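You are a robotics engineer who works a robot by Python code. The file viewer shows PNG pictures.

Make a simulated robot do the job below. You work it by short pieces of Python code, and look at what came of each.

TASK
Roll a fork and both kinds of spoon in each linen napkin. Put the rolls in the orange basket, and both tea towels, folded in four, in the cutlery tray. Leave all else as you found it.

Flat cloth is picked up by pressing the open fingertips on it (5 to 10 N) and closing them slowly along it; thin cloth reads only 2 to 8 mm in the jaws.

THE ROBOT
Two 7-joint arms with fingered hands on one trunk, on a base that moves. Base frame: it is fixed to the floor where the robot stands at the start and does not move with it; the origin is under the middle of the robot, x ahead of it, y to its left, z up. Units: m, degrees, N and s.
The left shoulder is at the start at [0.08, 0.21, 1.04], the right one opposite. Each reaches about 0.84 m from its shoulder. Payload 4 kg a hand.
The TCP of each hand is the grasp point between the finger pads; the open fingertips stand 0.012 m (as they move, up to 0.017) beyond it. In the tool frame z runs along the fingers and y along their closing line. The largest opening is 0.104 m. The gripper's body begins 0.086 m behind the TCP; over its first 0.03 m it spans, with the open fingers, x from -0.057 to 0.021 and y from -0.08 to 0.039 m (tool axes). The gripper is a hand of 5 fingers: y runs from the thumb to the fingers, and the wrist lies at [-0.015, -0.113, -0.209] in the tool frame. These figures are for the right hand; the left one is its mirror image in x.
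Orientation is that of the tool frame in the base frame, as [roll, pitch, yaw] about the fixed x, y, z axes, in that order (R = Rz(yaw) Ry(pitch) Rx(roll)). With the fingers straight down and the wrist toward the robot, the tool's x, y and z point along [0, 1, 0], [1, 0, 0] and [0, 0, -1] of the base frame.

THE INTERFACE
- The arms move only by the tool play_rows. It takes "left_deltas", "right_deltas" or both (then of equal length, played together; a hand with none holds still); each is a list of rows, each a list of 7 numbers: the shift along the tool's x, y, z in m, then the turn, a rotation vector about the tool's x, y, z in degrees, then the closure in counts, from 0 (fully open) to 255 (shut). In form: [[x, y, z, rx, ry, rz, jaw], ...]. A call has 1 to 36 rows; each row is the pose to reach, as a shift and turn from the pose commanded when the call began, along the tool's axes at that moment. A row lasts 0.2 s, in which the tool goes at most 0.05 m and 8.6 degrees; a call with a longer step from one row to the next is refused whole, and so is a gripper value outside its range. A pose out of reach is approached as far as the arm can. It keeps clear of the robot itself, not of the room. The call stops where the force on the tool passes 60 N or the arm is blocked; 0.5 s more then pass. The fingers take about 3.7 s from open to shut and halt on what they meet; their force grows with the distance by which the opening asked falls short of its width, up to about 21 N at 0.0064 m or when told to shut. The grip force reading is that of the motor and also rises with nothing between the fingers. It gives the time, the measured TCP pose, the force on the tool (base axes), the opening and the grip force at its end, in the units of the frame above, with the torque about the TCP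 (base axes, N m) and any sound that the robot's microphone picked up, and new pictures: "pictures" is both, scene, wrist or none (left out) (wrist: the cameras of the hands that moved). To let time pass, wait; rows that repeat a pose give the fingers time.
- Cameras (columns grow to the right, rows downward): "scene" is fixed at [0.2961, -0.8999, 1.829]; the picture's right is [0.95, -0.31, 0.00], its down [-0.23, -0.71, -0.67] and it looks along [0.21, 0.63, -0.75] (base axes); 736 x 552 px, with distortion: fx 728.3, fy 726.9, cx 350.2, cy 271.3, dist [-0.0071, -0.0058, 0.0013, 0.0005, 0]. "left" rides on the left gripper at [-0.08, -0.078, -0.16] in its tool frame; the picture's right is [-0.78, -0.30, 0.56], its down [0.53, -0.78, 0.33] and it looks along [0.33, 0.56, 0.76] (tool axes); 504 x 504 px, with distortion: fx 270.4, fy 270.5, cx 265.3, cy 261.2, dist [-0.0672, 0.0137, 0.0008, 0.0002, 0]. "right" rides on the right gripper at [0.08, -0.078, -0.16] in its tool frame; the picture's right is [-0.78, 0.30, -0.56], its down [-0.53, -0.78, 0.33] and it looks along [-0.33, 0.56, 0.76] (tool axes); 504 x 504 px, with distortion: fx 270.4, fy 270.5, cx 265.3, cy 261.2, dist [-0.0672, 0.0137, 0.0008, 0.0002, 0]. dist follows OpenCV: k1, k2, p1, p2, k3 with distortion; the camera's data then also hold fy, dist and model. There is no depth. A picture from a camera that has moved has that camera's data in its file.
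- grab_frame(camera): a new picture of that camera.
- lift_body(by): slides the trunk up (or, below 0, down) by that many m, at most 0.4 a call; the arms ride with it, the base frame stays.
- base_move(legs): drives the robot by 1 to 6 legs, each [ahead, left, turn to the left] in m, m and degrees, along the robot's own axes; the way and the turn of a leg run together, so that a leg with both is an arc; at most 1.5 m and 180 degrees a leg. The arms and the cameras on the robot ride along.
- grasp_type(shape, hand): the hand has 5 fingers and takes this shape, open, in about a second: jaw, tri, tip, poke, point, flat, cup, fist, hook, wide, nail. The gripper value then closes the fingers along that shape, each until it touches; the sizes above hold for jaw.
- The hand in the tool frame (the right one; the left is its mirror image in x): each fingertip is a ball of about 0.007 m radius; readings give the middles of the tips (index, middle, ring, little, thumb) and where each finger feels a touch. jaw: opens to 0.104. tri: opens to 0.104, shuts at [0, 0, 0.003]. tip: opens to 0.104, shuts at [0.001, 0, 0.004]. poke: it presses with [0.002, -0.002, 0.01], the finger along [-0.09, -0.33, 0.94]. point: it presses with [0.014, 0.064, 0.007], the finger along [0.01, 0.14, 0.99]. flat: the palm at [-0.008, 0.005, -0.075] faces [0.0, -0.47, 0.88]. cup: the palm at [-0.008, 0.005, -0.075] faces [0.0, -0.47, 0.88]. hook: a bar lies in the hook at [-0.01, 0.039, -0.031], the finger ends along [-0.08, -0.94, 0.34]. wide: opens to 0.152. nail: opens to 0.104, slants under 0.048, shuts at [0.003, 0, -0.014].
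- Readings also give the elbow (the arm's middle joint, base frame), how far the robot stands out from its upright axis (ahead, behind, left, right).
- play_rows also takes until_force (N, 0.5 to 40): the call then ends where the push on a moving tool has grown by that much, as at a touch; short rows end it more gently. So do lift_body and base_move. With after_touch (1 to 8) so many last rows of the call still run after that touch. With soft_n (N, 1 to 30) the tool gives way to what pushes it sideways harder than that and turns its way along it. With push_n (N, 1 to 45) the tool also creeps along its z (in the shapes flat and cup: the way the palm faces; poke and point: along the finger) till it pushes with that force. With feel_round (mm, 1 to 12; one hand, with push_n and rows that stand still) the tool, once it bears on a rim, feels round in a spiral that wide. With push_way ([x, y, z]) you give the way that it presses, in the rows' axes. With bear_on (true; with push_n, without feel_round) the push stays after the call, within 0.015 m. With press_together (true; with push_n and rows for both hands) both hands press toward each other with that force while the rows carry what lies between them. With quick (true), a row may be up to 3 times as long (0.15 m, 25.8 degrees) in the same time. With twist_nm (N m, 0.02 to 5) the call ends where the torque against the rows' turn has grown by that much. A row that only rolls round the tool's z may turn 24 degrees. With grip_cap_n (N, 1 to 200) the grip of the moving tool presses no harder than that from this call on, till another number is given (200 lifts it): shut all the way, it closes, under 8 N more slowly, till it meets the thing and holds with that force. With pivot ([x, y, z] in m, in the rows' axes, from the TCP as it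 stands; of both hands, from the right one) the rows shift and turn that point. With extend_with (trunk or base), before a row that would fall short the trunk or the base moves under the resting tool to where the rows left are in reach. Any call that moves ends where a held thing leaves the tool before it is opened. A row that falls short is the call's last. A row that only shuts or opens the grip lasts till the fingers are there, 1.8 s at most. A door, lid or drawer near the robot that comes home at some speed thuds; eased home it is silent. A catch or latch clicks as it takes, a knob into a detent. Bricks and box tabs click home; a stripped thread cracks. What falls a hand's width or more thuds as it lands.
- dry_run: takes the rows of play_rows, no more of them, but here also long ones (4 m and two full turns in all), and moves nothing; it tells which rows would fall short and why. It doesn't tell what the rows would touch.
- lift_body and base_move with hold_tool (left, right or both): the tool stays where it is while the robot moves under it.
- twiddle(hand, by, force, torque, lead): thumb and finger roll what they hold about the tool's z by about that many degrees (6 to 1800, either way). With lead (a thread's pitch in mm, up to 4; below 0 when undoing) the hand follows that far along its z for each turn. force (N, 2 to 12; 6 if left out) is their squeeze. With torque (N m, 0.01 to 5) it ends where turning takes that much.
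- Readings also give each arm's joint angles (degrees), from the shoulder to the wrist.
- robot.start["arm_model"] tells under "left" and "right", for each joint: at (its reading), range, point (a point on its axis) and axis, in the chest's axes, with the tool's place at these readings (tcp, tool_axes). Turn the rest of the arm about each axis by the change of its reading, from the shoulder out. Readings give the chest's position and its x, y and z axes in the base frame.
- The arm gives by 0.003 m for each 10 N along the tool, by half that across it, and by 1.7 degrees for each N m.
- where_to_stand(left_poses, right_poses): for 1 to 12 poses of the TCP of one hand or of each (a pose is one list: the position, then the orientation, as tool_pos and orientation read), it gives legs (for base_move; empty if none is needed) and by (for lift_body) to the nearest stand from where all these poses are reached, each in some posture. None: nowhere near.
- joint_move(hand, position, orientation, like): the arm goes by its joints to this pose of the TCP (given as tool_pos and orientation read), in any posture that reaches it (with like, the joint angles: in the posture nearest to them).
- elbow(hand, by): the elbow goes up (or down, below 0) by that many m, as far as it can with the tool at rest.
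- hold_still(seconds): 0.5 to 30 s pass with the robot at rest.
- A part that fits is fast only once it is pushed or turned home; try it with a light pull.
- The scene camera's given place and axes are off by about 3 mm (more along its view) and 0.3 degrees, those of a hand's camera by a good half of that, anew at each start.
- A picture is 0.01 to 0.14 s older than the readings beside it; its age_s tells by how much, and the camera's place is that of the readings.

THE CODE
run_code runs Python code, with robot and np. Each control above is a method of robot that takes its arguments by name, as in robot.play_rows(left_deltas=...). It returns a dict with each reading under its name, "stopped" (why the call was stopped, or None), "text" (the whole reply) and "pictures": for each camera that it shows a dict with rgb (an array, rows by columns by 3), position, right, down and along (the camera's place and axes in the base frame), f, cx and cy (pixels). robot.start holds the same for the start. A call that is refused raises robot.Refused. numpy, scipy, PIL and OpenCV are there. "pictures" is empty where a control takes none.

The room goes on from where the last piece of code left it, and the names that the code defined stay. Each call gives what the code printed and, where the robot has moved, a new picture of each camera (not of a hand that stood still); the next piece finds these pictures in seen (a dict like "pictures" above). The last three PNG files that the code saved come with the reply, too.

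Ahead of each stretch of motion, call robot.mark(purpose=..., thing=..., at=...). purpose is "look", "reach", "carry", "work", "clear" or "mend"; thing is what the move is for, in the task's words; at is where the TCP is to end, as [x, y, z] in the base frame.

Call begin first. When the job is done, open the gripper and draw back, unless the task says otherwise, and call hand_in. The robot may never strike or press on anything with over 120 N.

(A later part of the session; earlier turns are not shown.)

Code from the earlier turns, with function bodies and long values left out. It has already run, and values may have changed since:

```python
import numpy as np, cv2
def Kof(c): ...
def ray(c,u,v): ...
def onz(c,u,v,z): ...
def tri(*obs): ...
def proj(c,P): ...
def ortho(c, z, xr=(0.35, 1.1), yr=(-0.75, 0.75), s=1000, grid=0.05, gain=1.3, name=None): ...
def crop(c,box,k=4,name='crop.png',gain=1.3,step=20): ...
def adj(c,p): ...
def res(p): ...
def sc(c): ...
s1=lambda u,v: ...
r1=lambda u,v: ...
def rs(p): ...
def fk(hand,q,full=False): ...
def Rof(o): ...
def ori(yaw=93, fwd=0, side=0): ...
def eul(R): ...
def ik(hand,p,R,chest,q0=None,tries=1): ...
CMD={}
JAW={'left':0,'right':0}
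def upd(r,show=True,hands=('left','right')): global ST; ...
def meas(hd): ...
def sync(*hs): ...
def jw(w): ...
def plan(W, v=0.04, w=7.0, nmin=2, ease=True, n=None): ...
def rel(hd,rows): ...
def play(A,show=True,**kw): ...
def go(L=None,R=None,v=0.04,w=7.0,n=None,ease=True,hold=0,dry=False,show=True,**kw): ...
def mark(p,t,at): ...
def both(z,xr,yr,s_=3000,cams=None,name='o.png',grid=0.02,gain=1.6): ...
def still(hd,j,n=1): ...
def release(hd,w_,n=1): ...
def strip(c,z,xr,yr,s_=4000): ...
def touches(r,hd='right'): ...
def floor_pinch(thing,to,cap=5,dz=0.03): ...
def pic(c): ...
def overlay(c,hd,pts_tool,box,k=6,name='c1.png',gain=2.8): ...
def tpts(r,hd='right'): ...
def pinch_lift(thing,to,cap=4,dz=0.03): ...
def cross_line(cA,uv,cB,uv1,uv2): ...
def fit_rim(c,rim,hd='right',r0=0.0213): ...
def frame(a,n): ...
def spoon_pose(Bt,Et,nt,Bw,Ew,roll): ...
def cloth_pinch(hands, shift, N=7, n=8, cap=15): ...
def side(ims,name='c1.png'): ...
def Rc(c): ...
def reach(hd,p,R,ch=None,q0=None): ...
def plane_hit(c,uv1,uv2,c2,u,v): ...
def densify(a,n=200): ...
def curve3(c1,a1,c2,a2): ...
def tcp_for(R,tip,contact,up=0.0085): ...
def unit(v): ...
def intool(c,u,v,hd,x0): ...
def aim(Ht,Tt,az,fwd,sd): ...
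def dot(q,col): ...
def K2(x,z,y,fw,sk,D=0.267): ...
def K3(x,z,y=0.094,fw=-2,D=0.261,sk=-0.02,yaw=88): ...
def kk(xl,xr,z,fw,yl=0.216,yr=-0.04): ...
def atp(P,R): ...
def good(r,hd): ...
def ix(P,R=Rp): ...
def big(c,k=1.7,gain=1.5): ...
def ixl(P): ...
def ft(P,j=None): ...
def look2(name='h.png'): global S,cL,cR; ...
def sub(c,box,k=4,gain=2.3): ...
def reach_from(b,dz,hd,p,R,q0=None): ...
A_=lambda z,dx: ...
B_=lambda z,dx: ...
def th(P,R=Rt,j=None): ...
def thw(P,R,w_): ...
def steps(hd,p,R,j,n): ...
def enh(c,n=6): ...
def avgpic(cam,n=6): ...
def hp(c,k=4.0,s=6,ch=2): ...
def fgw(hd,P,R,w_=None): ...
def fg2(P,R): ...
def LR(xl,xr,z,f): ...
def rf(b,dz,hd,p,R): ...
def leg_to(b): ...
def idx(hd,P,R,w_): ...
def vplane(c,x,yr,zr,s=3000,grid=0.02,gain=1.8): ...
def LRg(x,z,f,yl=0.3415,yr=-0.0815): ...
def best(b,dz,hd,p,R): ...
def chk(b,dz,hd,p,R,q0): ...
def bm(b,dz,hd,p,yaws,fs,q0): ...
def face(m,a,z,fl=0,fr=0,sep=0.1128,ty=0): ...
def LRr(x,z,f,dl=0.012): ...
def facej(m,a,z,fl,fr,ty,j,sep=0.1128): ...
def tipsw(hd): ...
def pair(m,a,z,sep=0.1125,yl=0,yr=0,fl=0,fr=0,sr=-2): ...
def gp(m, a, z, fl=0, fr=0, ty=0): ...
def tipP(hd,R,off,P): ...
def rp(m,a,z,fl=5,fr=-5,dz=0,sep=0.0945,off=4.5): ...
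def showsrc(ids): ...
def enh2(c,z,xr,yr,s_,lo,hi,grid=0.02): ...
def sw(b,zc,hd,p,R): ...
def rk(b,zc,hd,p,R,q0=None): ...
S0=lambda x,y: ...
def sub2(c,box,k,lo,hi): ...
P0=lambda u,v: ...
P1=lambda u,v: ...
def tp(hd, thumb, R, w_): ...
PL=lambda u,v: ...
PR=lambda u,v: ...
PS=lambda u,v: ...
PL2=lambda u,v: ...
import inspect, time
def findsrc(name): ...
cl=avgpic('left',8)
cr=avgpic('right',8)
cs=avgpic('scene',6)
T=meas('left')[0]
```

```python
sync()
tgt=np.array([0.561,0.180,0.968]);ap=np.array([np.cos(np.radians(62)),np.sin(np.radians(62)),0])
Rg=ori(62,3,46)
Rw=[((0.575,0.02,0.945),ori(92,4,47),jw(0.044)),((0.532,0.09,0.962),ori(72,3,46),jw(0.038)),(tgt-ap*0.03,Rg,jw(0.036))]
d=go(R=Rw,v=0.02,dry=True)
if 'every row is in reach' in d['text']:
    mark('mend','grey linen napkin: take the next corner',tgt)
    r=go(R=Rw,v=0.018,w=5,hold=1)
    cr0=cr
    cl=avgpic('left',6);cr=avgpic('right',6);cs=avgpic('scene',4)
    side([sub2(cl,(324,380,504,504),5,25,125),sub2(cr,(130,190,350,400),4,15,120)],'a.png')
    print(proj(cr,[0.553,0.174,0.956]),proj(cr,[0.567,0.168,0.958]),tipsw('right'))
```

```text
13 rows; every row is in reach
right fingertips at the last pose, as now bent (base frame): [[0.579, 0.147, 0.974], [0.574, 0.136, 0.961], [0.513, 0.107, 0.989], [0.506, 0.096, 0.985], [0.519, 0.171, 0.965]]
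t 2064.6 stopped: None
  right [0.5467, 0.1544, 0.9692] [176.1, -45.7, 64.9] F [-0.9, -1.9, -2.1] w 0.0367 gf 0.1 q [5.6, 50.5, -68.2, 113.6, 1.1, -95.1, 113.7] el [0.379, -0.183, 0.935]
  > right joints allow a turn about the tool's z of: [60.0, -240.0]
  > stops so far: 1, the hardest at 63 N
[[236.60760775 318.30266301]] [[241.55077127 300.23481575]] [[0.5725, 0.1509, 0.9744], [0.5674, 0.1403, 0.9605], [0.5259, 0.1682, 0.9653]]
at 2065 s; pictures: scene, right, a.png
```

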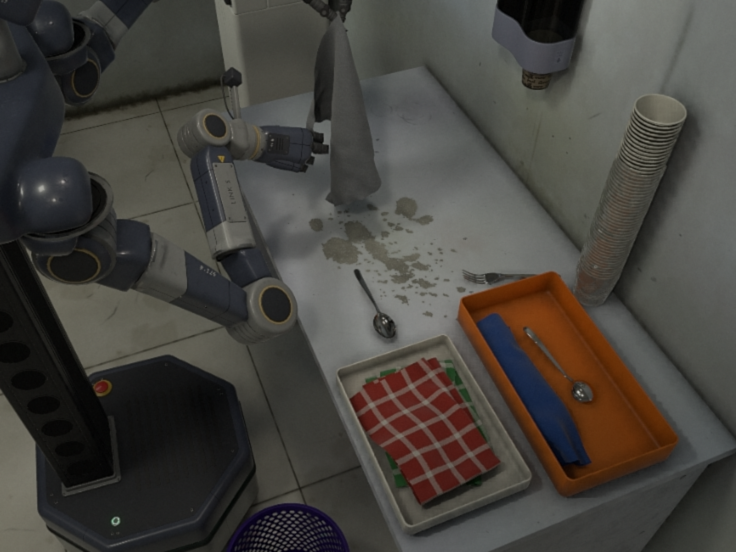

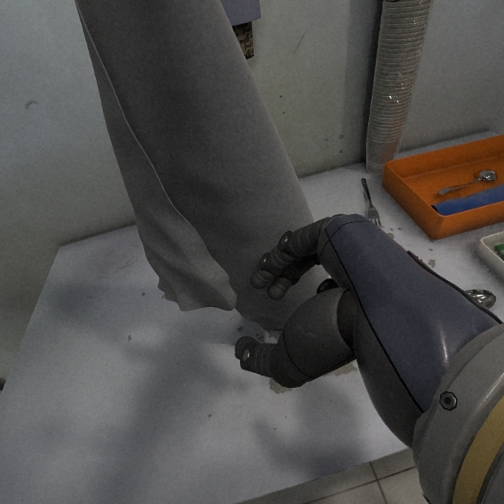

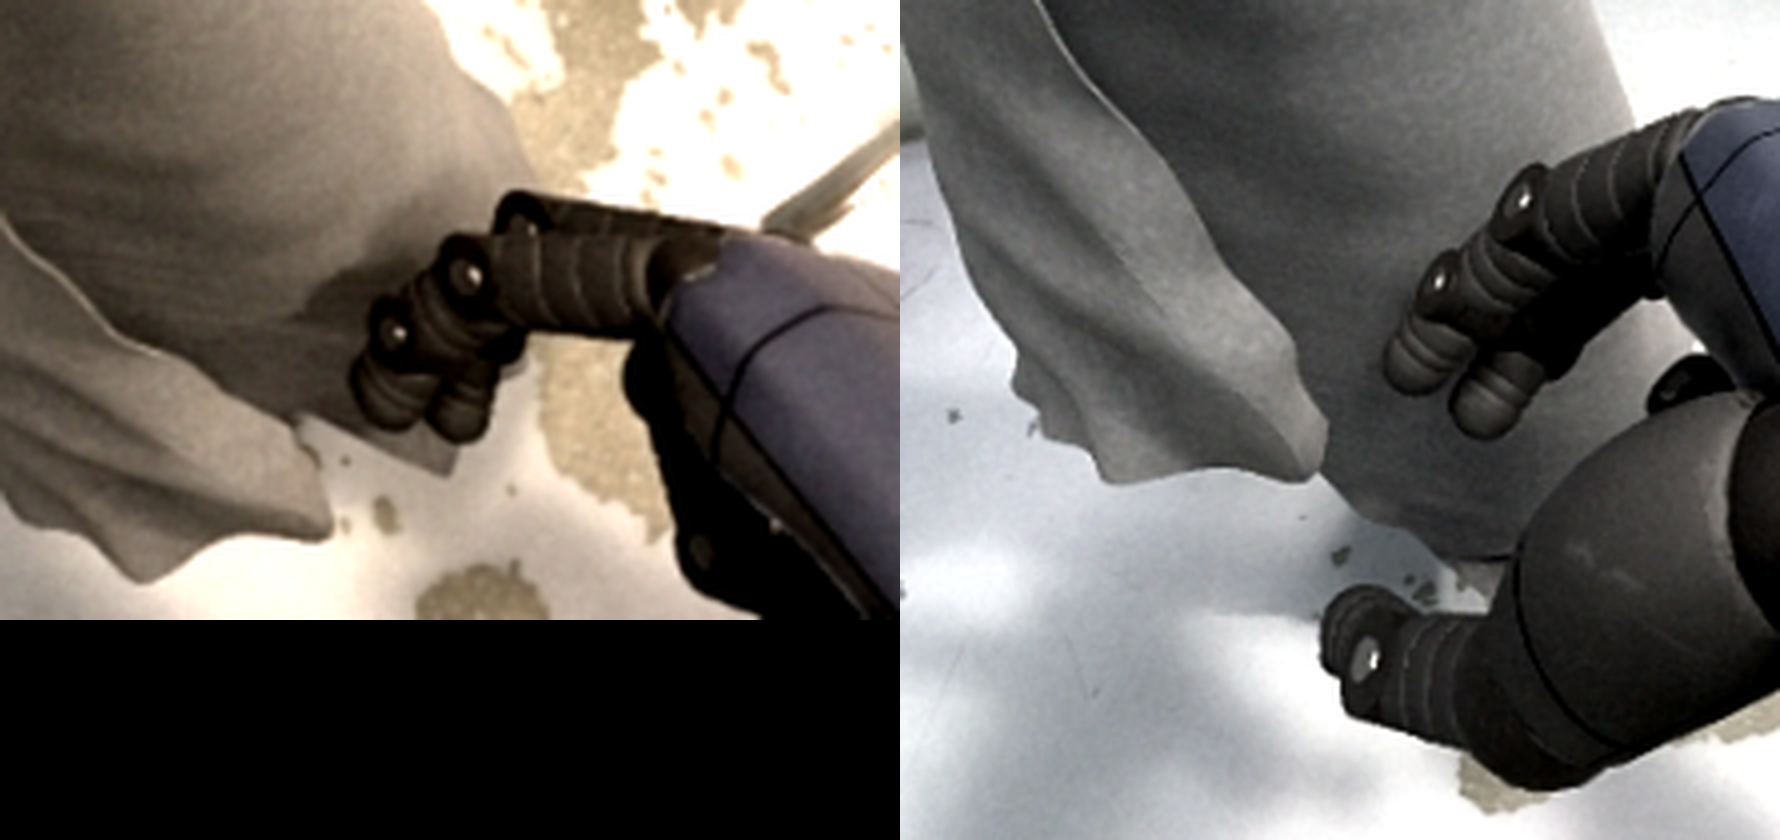

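```python
P,e=tri((cl,390,487),(cr,232.5,309));print(P,e)
P2,e=tri((cl,324+145/5,380+580/5),(cr,130+212/4,190+483/4));print(P2,e)
sync()
tgt=np.array([0.5655,0.1865,0.9665])
mark('mend','grey linen napkin: take the next corner',tgt)
r=go(R=[(tgt,ori(68,3,46),jw(0.034))],v=0.01,show=False)
cr1=avgpic('right',4)
p,R=CMD['right']
r=play({'right':[(p,R,j) for j in (195,215,235,250,255,255,255)]},grip_cap_n=14)
print(r['right_fingertips'],good(r,'right'))
cr=avgpic('right',6)
side([sub2(cr1,(150,210,330,390),5,12,110),sub2(cr,(150,210,330,390),5,12,110)],'a.png')
```

```text
[0.559  0.1772 0.96  ] [0.0017, 0.0017]
[0.5693 0.2174 0.9582] [0.0011, 0.0011]
t 2069.9 stopped: None
  right [0.566, 0.1861, 0.9665] [175.5, -46.0, 71.0] F [-1.9, -0.9, -2.6] w 0.0033 gf 13.7 q [4.1, 52.8, -67.3, 107.0, 5.0, -86.1, 111.1] el [0.388, -0.178, 0.944]
  > left_mean force: [-1.19, 0.55, -0.64]
  > right_mean force: [-1.92, -0.88, -2.62]
  > right joints allow a turn about the tool's z of: [80.0, -250.0]
  > stops so far: 1, the hardest at 63 N
[[0.0087, 0.0062, 0.0032], [-0.0102, 0.0017, 0.0006], [-0.025, -0.0059, -0.0649], [-0.0371, -0.0063, -0.07], [0.0002, -0.002, -0.0003]] (0.0111, 0.0123)
at 2070 s; pictures: scene, right, a.png
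```

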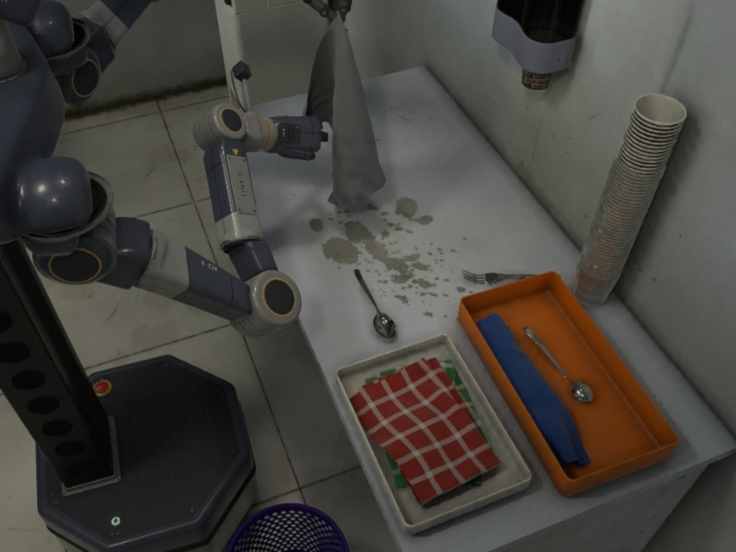

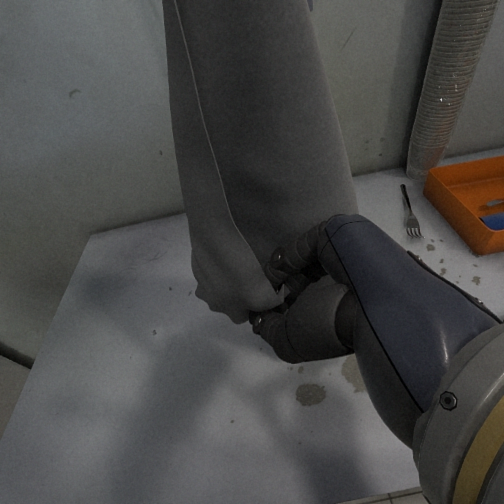

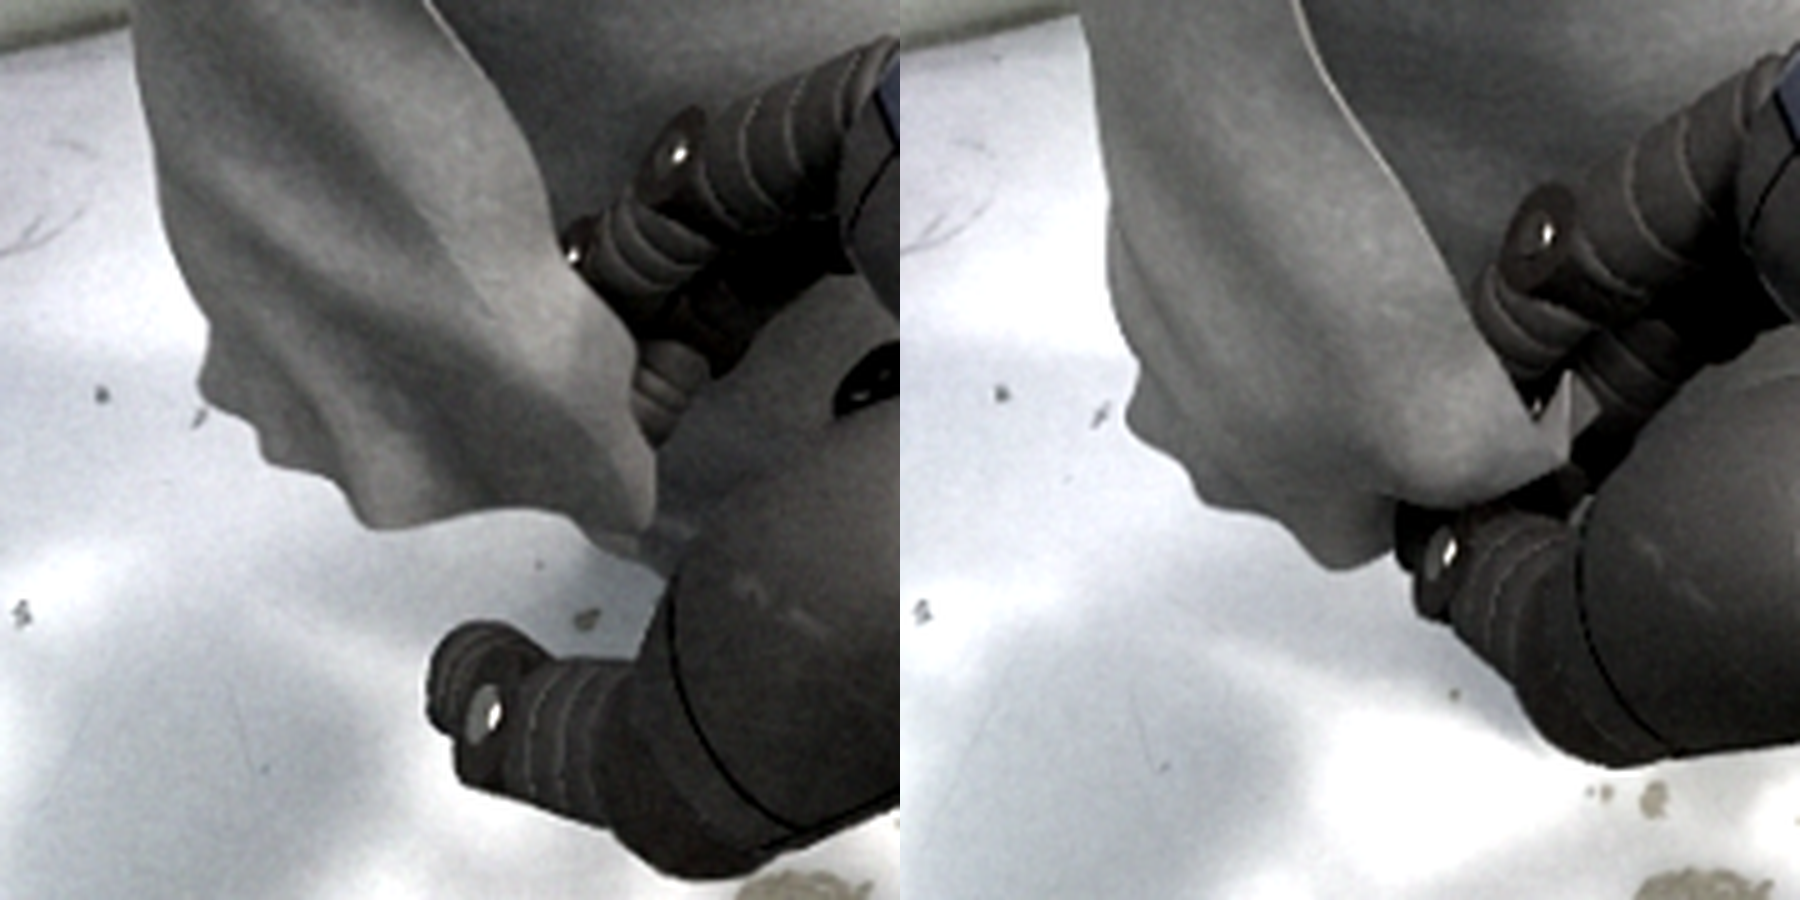

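```python
sync()
Rw=[((0.545,0.13,0.985),ori(74,5,42),255),((0.555,0.055,1.03),ori(84,9,30),255),((0.59,0.02,1.07),ori(92,12,18),255),((0.62,0.012,1.085),ori(96,14,10),255)]
Lw=[((0.622,0.215,1.185),ori(80,20,-14),255),((0.62,0.25,1.14),ori(86,16,-12),255),((0.62,0.255,1.10),ori(92,14,-10),255),((0.62,0.252,1.085),ori(95,14,-8),255)]
print([round(float(np.linalg.norm(np.subtract(a[0],b[0]))),3) for a,b in zip(Lw,Rw)])
d=go(L=Lw,R=Rw,v=0.02,dry=True)
if 'every row is in reach' in d['text']:
    mark('mend','grey linen napkin: spread it',Rw[-1][0])
    r=go(L=Lw,R=Rw,v=0.018,w=6,hold=3)
    print(good(r,'left'),good(r,'right'))
    time.sleep(1.5)
    cl=avgpic('left',5);cr=avgpic('right',5);cs=avgpic('scene',3)
    side([big(cl,1.7,2.0),big(cr,1.7,2.0)],'a.png');sub2(cs,(260,20,440,260),4,10,150).save('b.png')
```

```text
[0.231, 0.233, 0.239, 0.24]
15 rows; every row is in reach
left fingertips at the last pose, as now bent (base frame): [[0.628, 0.244, 1.085], [0.626, 0.261, 1.084], [0.597, 0.283, 1.144], [0.594, 0.296, 1.146], [0.617, 0.25, 1.085]]
right fingertips at the last pose, as now bent (base frame): [[0.625, 0.021, 1.085], [0.624, 0.002, 1.082], [0.605, -0.027, 1.141], [0.604, -0.039, 1.143], [0.618, 0.011, 1.084]]
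t 2074.5 stopped: None
  left [0.6196, 0.2519, 1.0854] [165.7, 7.9, 93.0] F [-1.0, 0.5, 1.1] w 0.004 gf 13.9 q [53.6, 93.5, -63.8, 108.7, 61.2, -80.9, 60.4] el [0.3281, 0.53, 1.142]
  right [0.62, 0.011, 1.0851] [165.4, -9.9, 98.4] F [-1.4, 0.4, -2.4] w 0.0033 gf 14.1 q [27.1, 81.1, -54.1, 103.5, 47.5, -90.9, 54.3] el [0.409, -0.292, 1.075]
  > left_mean force: [-0.99, 0.47, 1.16]
  > right_mean force: [-1.29, 0.31, -2.38]
  > left joints allow a turn about the tool's z of: [150.0, -60.0]
  > right joints allow a turn about the tool's z of: [80.0, -160.0]
  > stops so far: 1, the hardest at 63 N
(0.0118, 0.0119) (0.0102, 0.0117)
at 2075 s; pictures: scene, right, left, a.png, b.png
```

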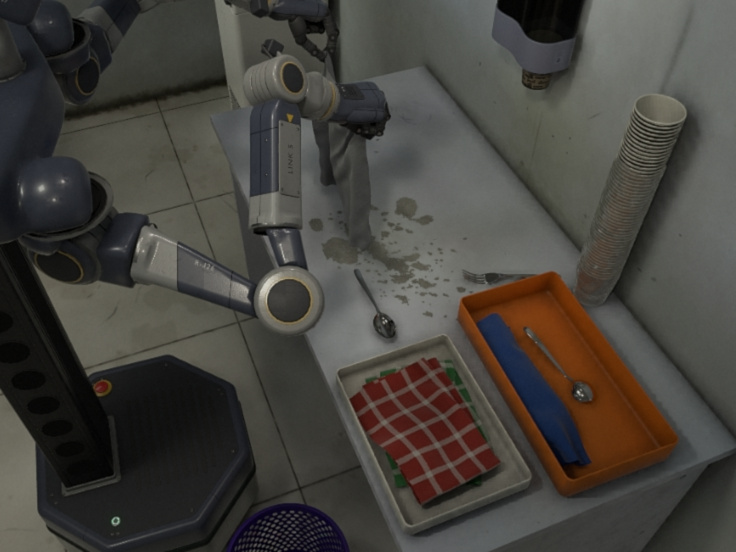

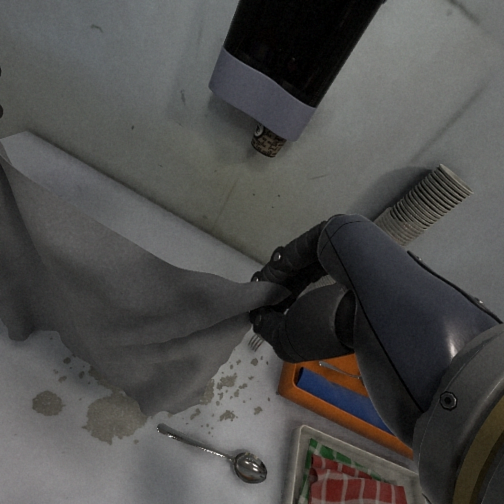

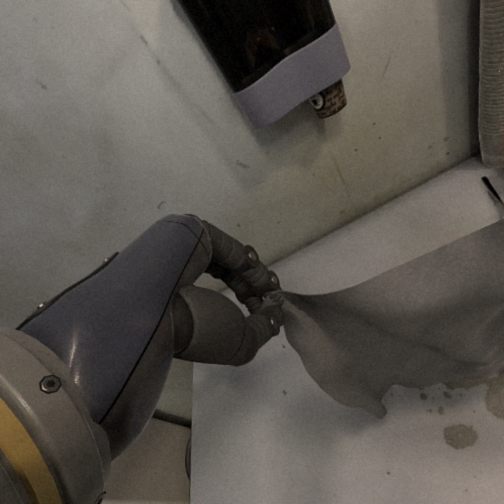

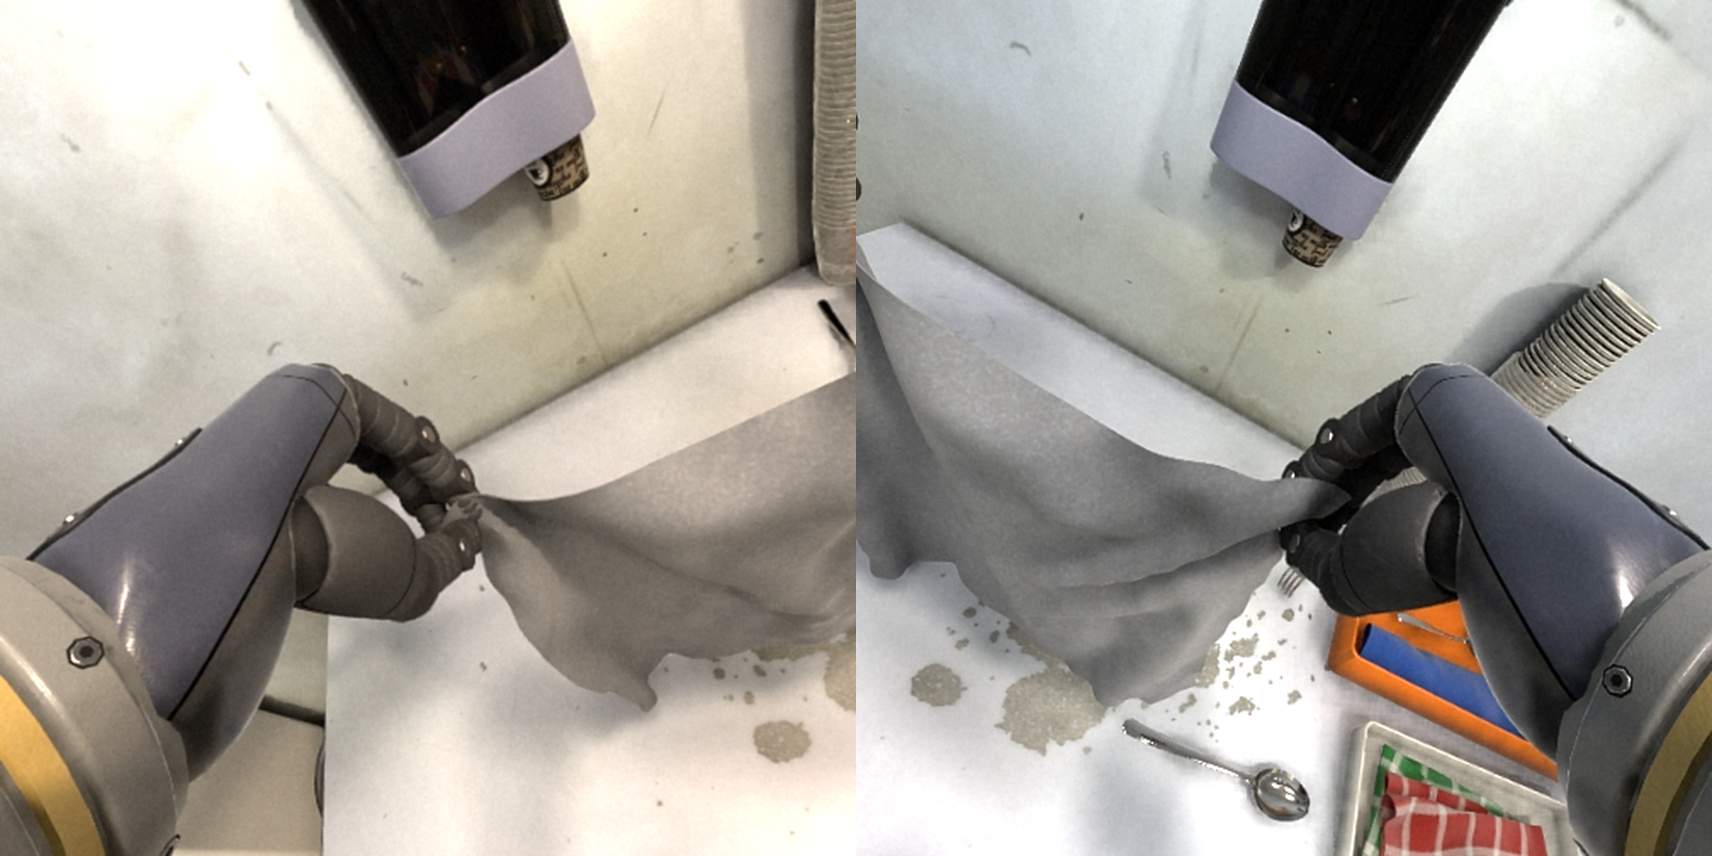

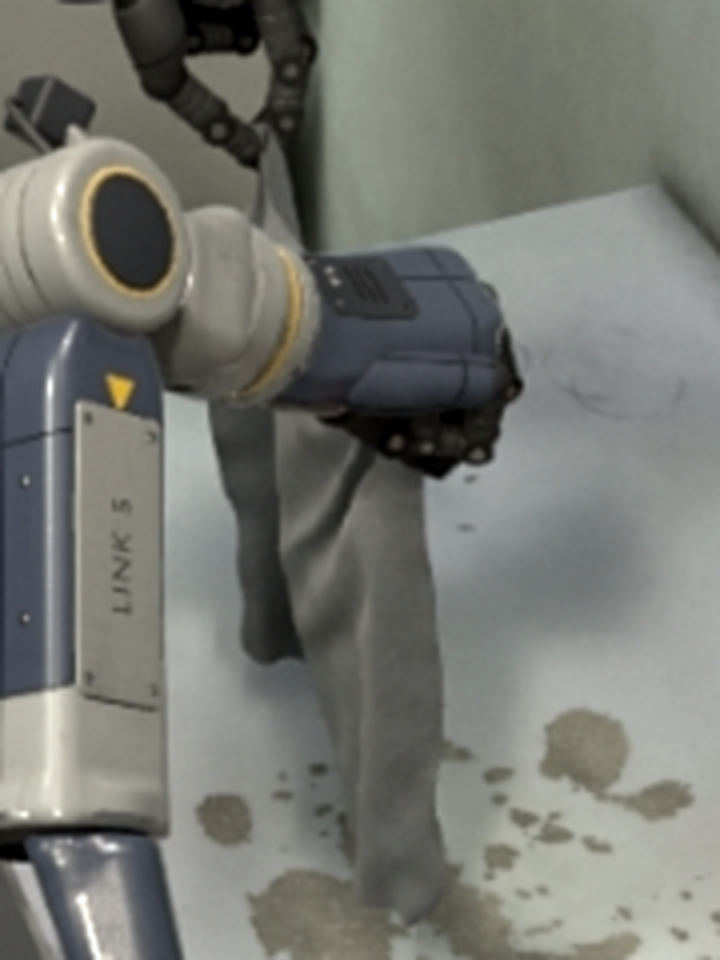

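```python
showsrc([212,214,215])
print(tri((cr,148,416),(cs,362,250)),tri((cl,380,418),(cs,326,185)))
for uv in [(212,116),(262,222),(312,335)]:print(onz(cs,*uv,0.75).round(3))
print('spoon',onz(cs,357,270,0.752).round(3),onz(cs,391,338,0.76).round(3))
```

```text
## 212

d_=(0.05,-1,0)
Lw,Rw=pair([((0.432,0.092,1.055),d_,0.257,ori(75,12,-14),ori(100,6,3)),
            ((0.445,0.088,0.985),d_,0.258,ori(76,12,-13),ori(100,5,5)),
            ((0.55,0.086,0.885),d_,0.26,ori(78,12,-11),ori(99,2,6)),
            ((0.67,0.086,0.805),d_,0.262,ori(80,11,-9),ori(98,-2,6)),
            ((0.752,0.087,0.777),d_,0.264,ori(82,10,-8),ori(97,-5,6))])
r=go(L=Lw,R=Rw,v=0.03,dry=True)
## 214

crop(S,(250,150,500,330),6,'s.png',1.6)
## 215

(array([0.6114, 0.0278, 0.7812]), [0.0099, 0.0099]) (array([0.6088, 0.2472, 0.7698]), [0.0042, 0.0042])
[0.427 0.599 0.75 ]
[0.457 0.2   0.75 ]
[ 0.475 -0.118  0.75 ]
spoon [0.604 0.007 0.752] [ 0.608 -0.176  0.76 ]
at 2075 s; pictures: none, as the robot has not moved
```

```python
sync()
def two(x,ym,z,sep,RL_,RR_,sk=0.0): return (np.array([x-sk,ym+sep/2,z]),RL_,255),(np.array([x+sk,ym-sep/2,z]),RR_,255)
W=[two(0.53,0.17,1.09,0.25,ori(88,14,-10),ori(98,10,8),0.003),
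   two(0.432,0.188,1.065,0.257,ori(82,12,-12),ori(100,6,5),0.006),
   two(0.440,0.19,0.99,0.259,ori(82,12,-11),ori(100,5,5),0.006),
   two(0.55,0.19,0.885,0.261,ori(83,11,-10),ori(99,2,6),0.005),
   two(0.67,0.19,0.808,0.263,ori(84,9,-8),ori(98,0,6),0.004),
   two(0.757,0.19,0.778,0.265,ori(85,6,-6),ori(97,0,6),0.003)]
Lw=[w[0] for w in W];Rw=[w[1] for w in W]
d=go(L=Lw,R=Rw,v=0.025,dry=True)
if 'every row is in reach' in d['text']:
    mark('mend','grey linen napkin: lay it flat',Rw[-1][0])
    r=go(L=Lw,R=Rw,v=0.022,w=5,hold=1)
    print(good(r,'left'),good(r,'right'))
    cl=avgpic('left',5);cr=avgpic('right',5);cs=avgpic('scene',3)
    side([big(cl,1.7,1.8),big(cr,1.7,2.0)],'a.png');sub2(cs,(240,130,460,300),5,10,150).save('b.png')
```

```text
29 rows; every row is in reach
left fingertips at the last pose, as now bent (base frame): [[0.759, 0.313, 0.776], [0.761, 0.33, 0.776], [0.745, 0.356, 0.84], [0.744, 0.368, 0.842], [0.751, 0.322, 0.776]]
right fingertips at the last pose, as now bent (base frame): [[0.764, 0.068, 0.775], [0.763, 0.049, 0.775], [0.758, 0.026, 0.839], [0.759, 0.014, 0.843], [0.758, 0.058, 0.777]]
t 2082.0 stopped: None
  left [0.753, 0.3228, 0.7778] [174.1, 5.9, 84.5] F [-1.2, 1.0, 0.1] w 0.0022 gf 14.5 q [41.2, 54.0, -64.1, 62.3, 46.2, -48.9, 9.2] el [0.33, 0.448, 0.948]
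  right [0.7584, 0.0579, 0.777] [-179.9, -6.1, 97.5] F [-2.7, -0.7, -0.9] w 0.0033 gf 14.0 q [7.4, 74.2, -93.5, 47.4, 58.5, -44.3, 46.8] el [0.439, -0.201, 1.051]
  > left joints allow a turn about the tool's z of: [60.0, -100.0]
  > right joints allow a turn about the tool's z of: [60.0, -60.0]
  > stops so far: 1, the hardest at 63 N
(0.0111, 0.0111) (0.0105, 0.0112)
at 2083 s; pictures: scene, right, left, a.png, b.png
```

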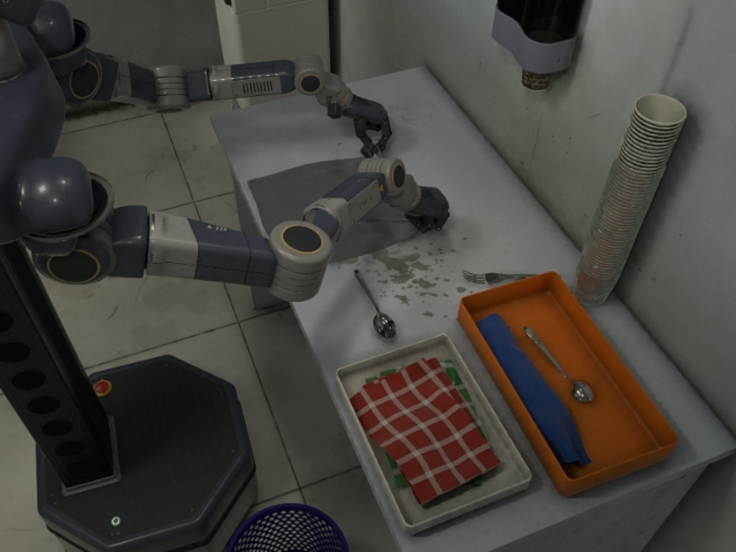

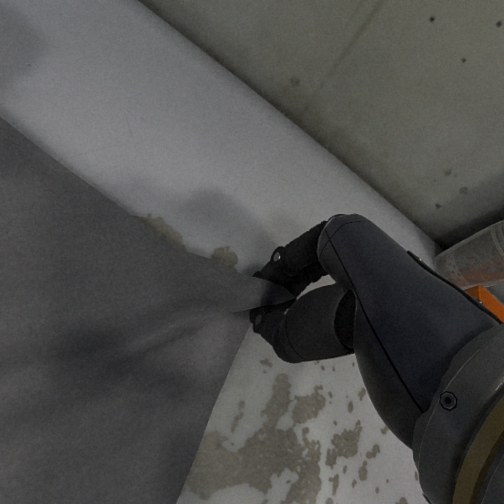

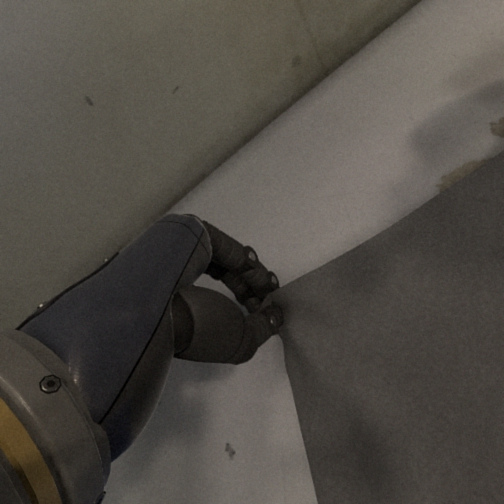

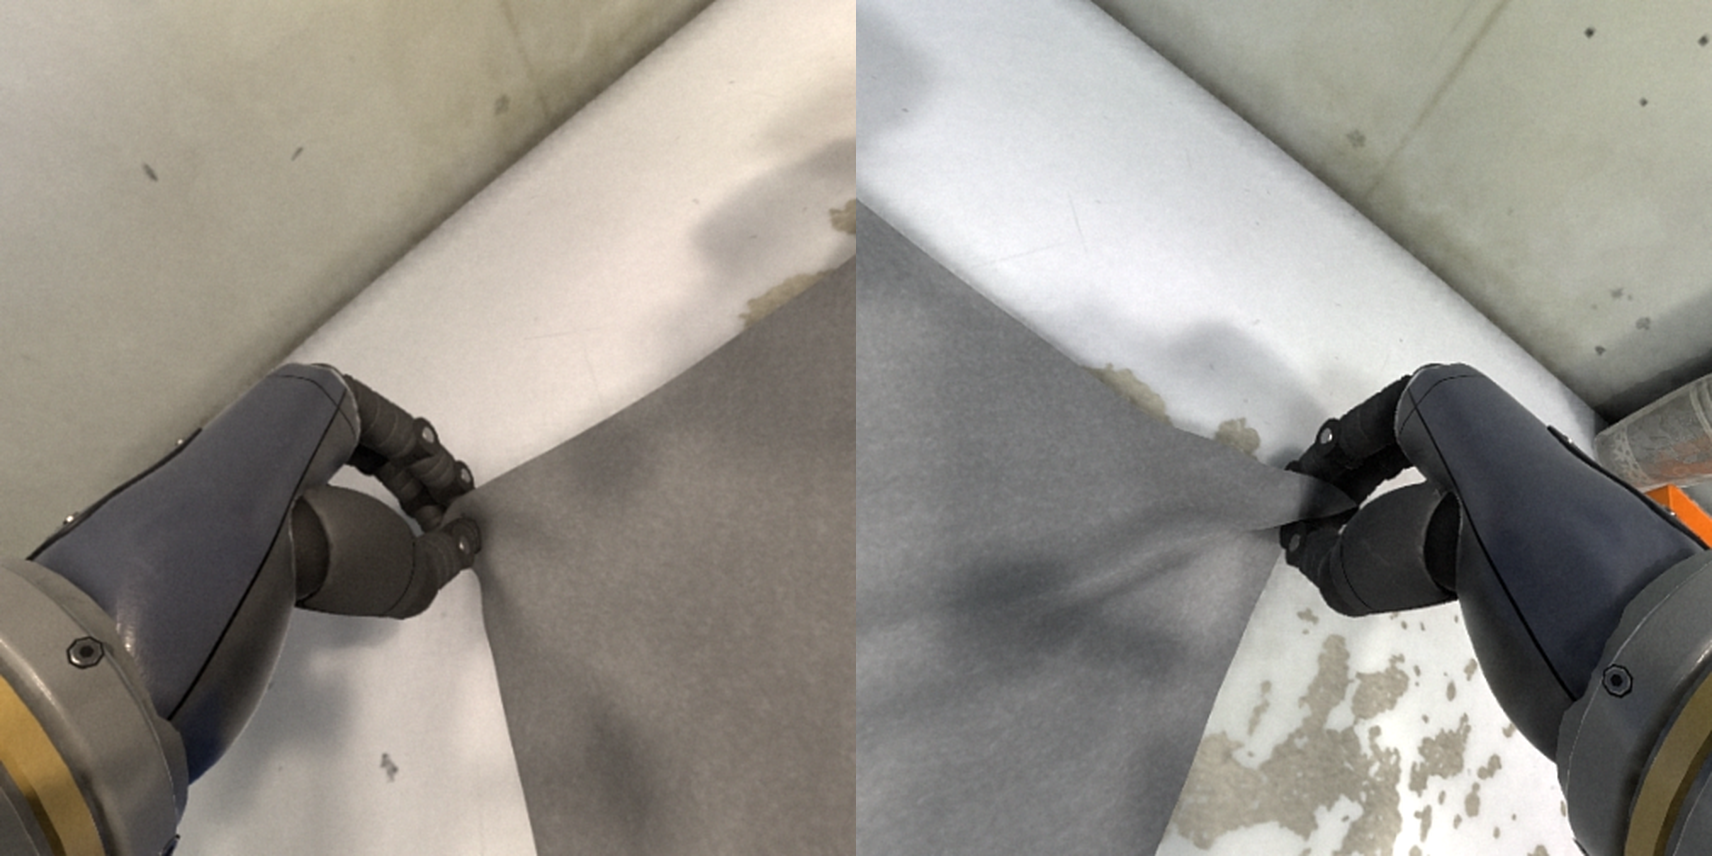

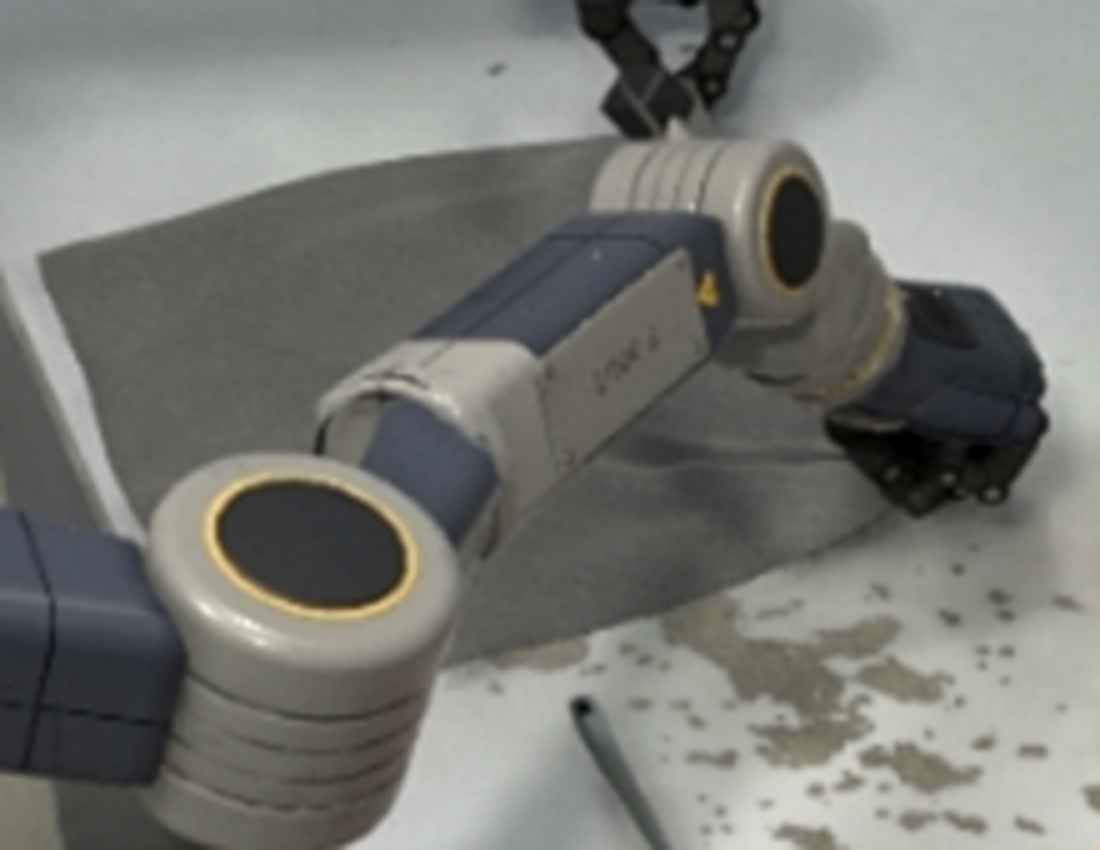

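```python
sync()
pL,RL=CMD['left'];pR,RR=CMD['right']
mark('mend','grey linen napkin: lay it flat',[0.775,0.055,0.769])
r=go(L=[(pL+[0.017,0.002,-0.008],ori(85,4,-5),255)],R=[(pR+[0.015,-0.002,-0.008],ori(97,1,5),255)],v=0.008,show=False)
pL,RL=CMD['left'];pR,RR=CMD['right']
mark('clear','grey linen napkin',[0.76,0.02,0.82])
r=play({'left':[(pL+[0.002*i,0.002*i,0.0005*i],RL,jw(0.008*i)) for i in range(1,5)],'right':[(pR+[0.002*i,-0.002*i,0.0005*i],RR,jw(0.008*i)) for i in range(1,5)]},show=False)
pL,RL=CMD['left'];pR,RR=CMD['right']
r=go(L=[(pL+[0,0.012,0.03],RL,jw(0.036)),((0.72,0.36,0.87),ori(75,4,-5),jw(0.036))],R=[(pR+[0,-0.014,0.03],RR,jw(0.036)),((0.68,-0.05,0.85),ori(95,1,2),jw(0.03))],v=0.03,show=False)
mark('reach','oval spoon',[0.606,-0.095,0.79])
r=robot.grasp_type(shape='nail',hand='right');upd(r,False);JAW['right']=0;sync('right')
Rr=ori(91,0)
r=go(R=[(atp((0.63,-0.085,0.825),Rr),Rr,jw(0.04)),(atp((0.606,-0.092,0.795),Rr),Rr,jw(0.018))],v=0.025,hold=1)
cl=avgpic('left',4);cr=avgpic('right',5);cs=avgpic('scene',4)
big(cr,2,1.8).save('a.png');sub2(cs,(230,130,470,370),4,10,150).save('b.png')
```

```text
t 2091.6 stopped: None
  right [0.606, -0.0955, 0.7804] [179.8, -0.1, 91.1] F [-1.0, -0.5, -1.6] w 0.0172 gf 0.1 q [46.5, 73.9, -106.6, 98.1, 35.7, -58.1, 68.8] el [0.339, -0.366, 1.054]
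  > right joints allow a turn about the tool's z of: [140.0, -30.0]
  > stops so far: 1, the hardest at 63 N
at 2092 s; pictures: scene, right, left, a.png, b.png
```

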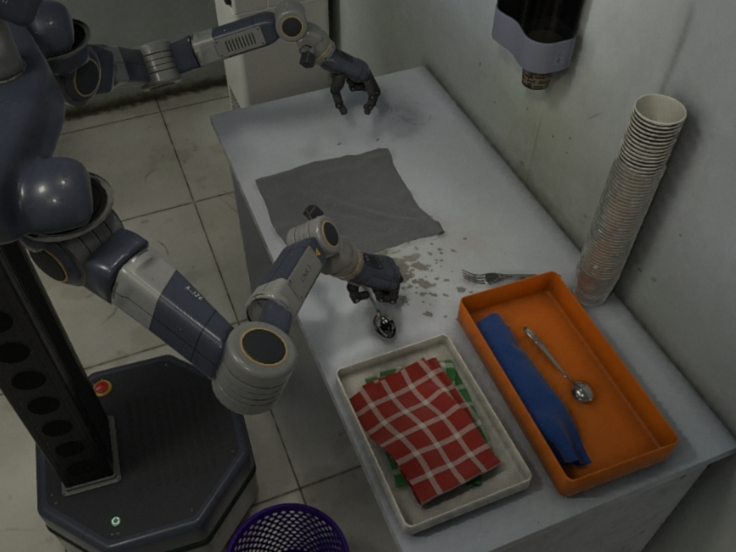

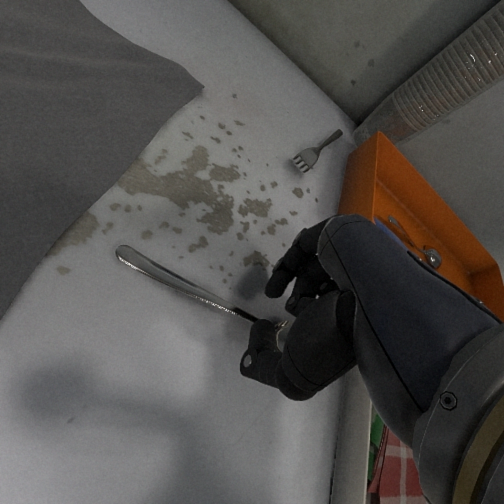

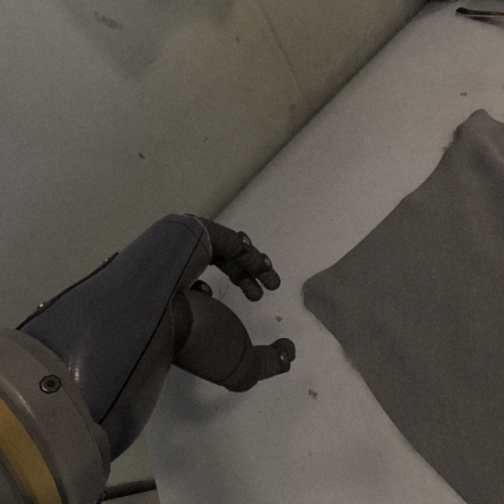

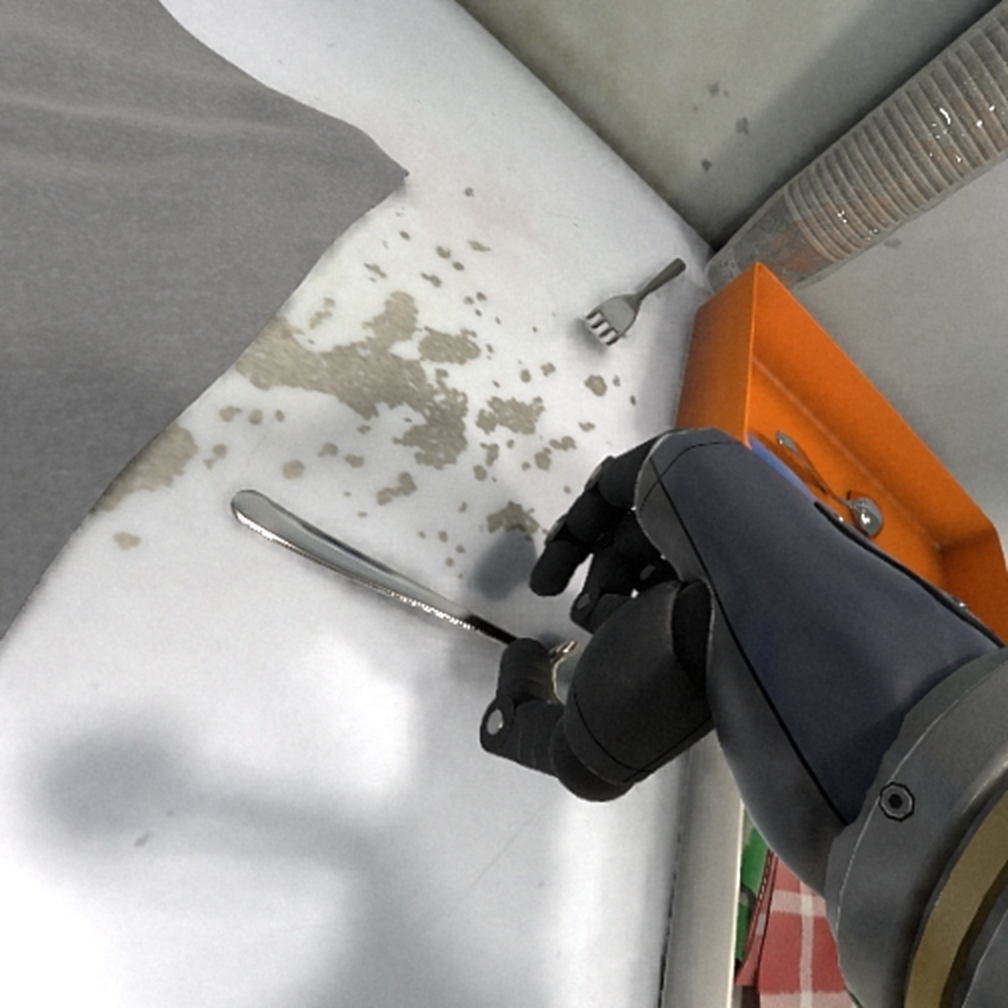

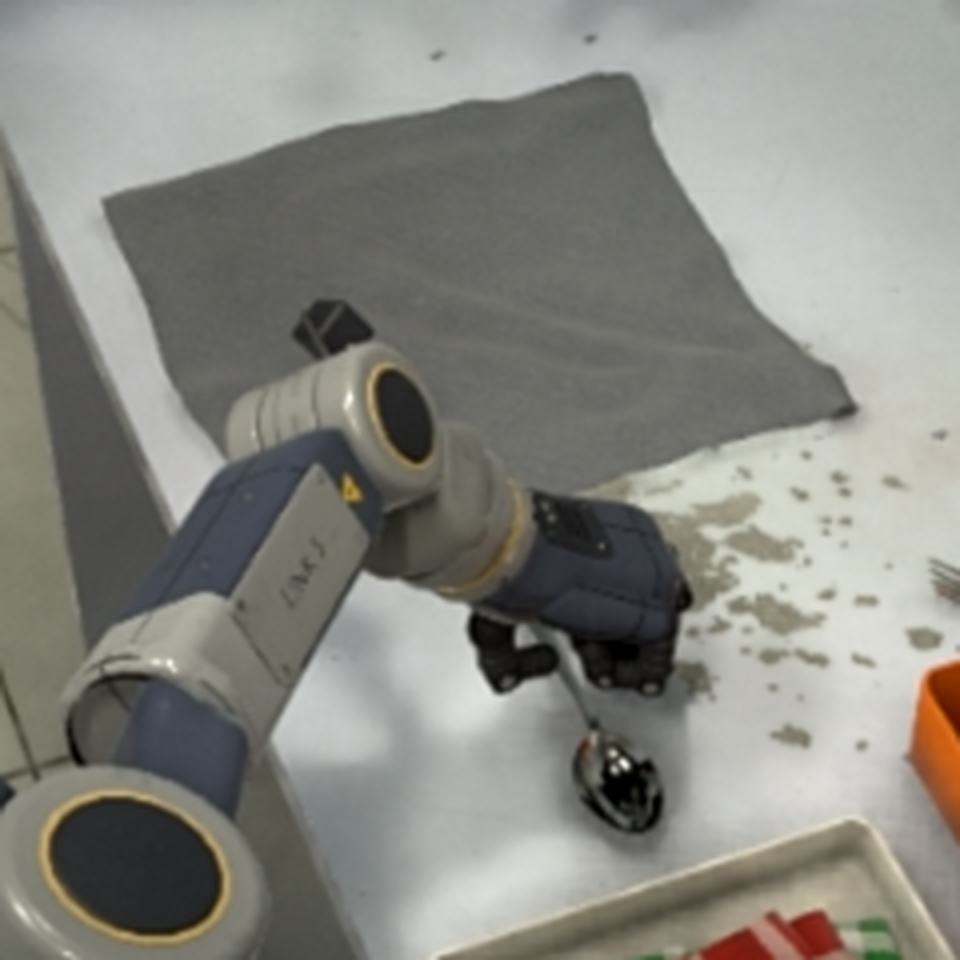

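```python
showsrc([416,417,418,419,420,421,422,423])
J,e=tri((cs,379.2,313),(cr,276,328));print('junction',J,e)
E,e=tri((cs,357,270),(cr,116,250));print('end',E,e)
print('tip',onz(cs,230+650/4,130+830/4,0.76).round(3))
for uv in [(105,202),(632,76),(857,408)]:print(onz(cs,230+uv[0]/4,130+uv[1]/4,0.753).round(3))
for uv in [(0,320),(60,233),(204,87)]:print('r',onz(cr,*uv,0.753).round(3))
for z in (0.76,0.765):print(z,onz(cr,240,311,z).round(4),onz(cr,215,302,z).round(4))
```

```text
## 416
look2()
side([big(cL,1.8,1.6),big(cR,1.8,1.6)],'c1.png')
## 417
sync()
R0=ori(2,0)
mark('mend','linen napkin',[0.489,0.235,0.765])
r=go(L=[((0.519,0.232,0.80),R0,None),((0.517,0.235,0.766),R0,None)],v=0.03)
r=play(still('left',JAW['left'],3),push_n=5)
p,R=CMD['left']
r=play({'left':[(p+np.array([-0.028,0,0])*i/6,R,JAW['left']) for i in range(1,7)]},push_n=5)
p,R=CMD['left']
r=go(L=[(p+[0,0,0.02],R,None),((0.51,0.20,0.83),ori(50,0),jw(0.04)),((0.535,0.165,0.84),ori(90,0),jw(0.034))],v=0.035)
look2()
side([big(cL,1.8,1.6),sub(S,(230,130,480,330),4,1.8)],'c1.png')
## 418
I1=crop(cL,(240,230,440,400),5,None,2.2,10);I2=crop(S,(270,185,340,260),11,None,2.0,10)
side([I1,I2],'c1.png')
## 419
R0=ori(93,0)
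mark('mend','fork and spoon',[0.535,0.159,0.7655])
r=go(L=[((0.535,0.159,0.79),R0,jw(0.026)),((0.535,0.159,0.7655),R0,jw(0.026))],v=0.025)
p,R=CMD['left']
r=play({'left':[(p,R,j) for j in (205,220,235,255,255,255)]},grip_cap_n=5)
r=play({'left':[(p+[0,0,0.003*i],R,255) for i in (1,2,3)]})
look2()
side([crop(cL,(150,200,420,440),4,None,2.2,10),crop(S,(260,170,350,270),9,None,2.0,10)],'c1.png')
## 420
crop(cL,(225,265,325,345),14,'c1.png',3.2,10)
## 421
mark('mend','oval spoon',[0.590,0.159,0.766])
r=go(L=[((0.545,0.159,0.779),ori(91,0),255),((0.582,0.159,0.779),ori(83,0),255),((0.590,0.159,0.774),ori(82,0),255),((0.590,0.159,0.766),ori(82,0),255)],v=0.011)
look2()
side([crop(cL,(150,200,420,440),4,None,2.2,10),crop(S,(260,170,350,270),9,None,2.0,10)],'c1.png')
## 422
r=go(L=[((0.591,0.159,0.769),ori(93,0),255),((0.593,0.159,0.768),ori(106,0),255)],v=0.011,w=4)
look2()
## 423
for yw in (15,195):
    print(yw,reach('right',[0.58,-0.469,0.748],ori(yw,0)))
junction [ 0.6059 -0.1203  0.7676] [0.0011, 0.0011]
end [0.6031 0.0079 0.7497] [0.0014, 0.0014]
tip [ 0.611 -0.176  0.76 ]
[0.475 0.329 0.753]
[0.791 0.341 0.753]
[0.809 0.049 0.753]
r [0.534 0.03  0.753]
r [0.591 0.039 0.753]
r [0.808 0.046 0.753]
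0.76 [ 0.6069 -0.0898  0.76  ] [ 0.6026 -0.0688  0.76  ]
0.765 [ 0.6047 -0.0878  0.765 ] [ 0.6005 -0.0673  0.765 ]
at 2092 s; pictures: none, as the robot has not moved
```

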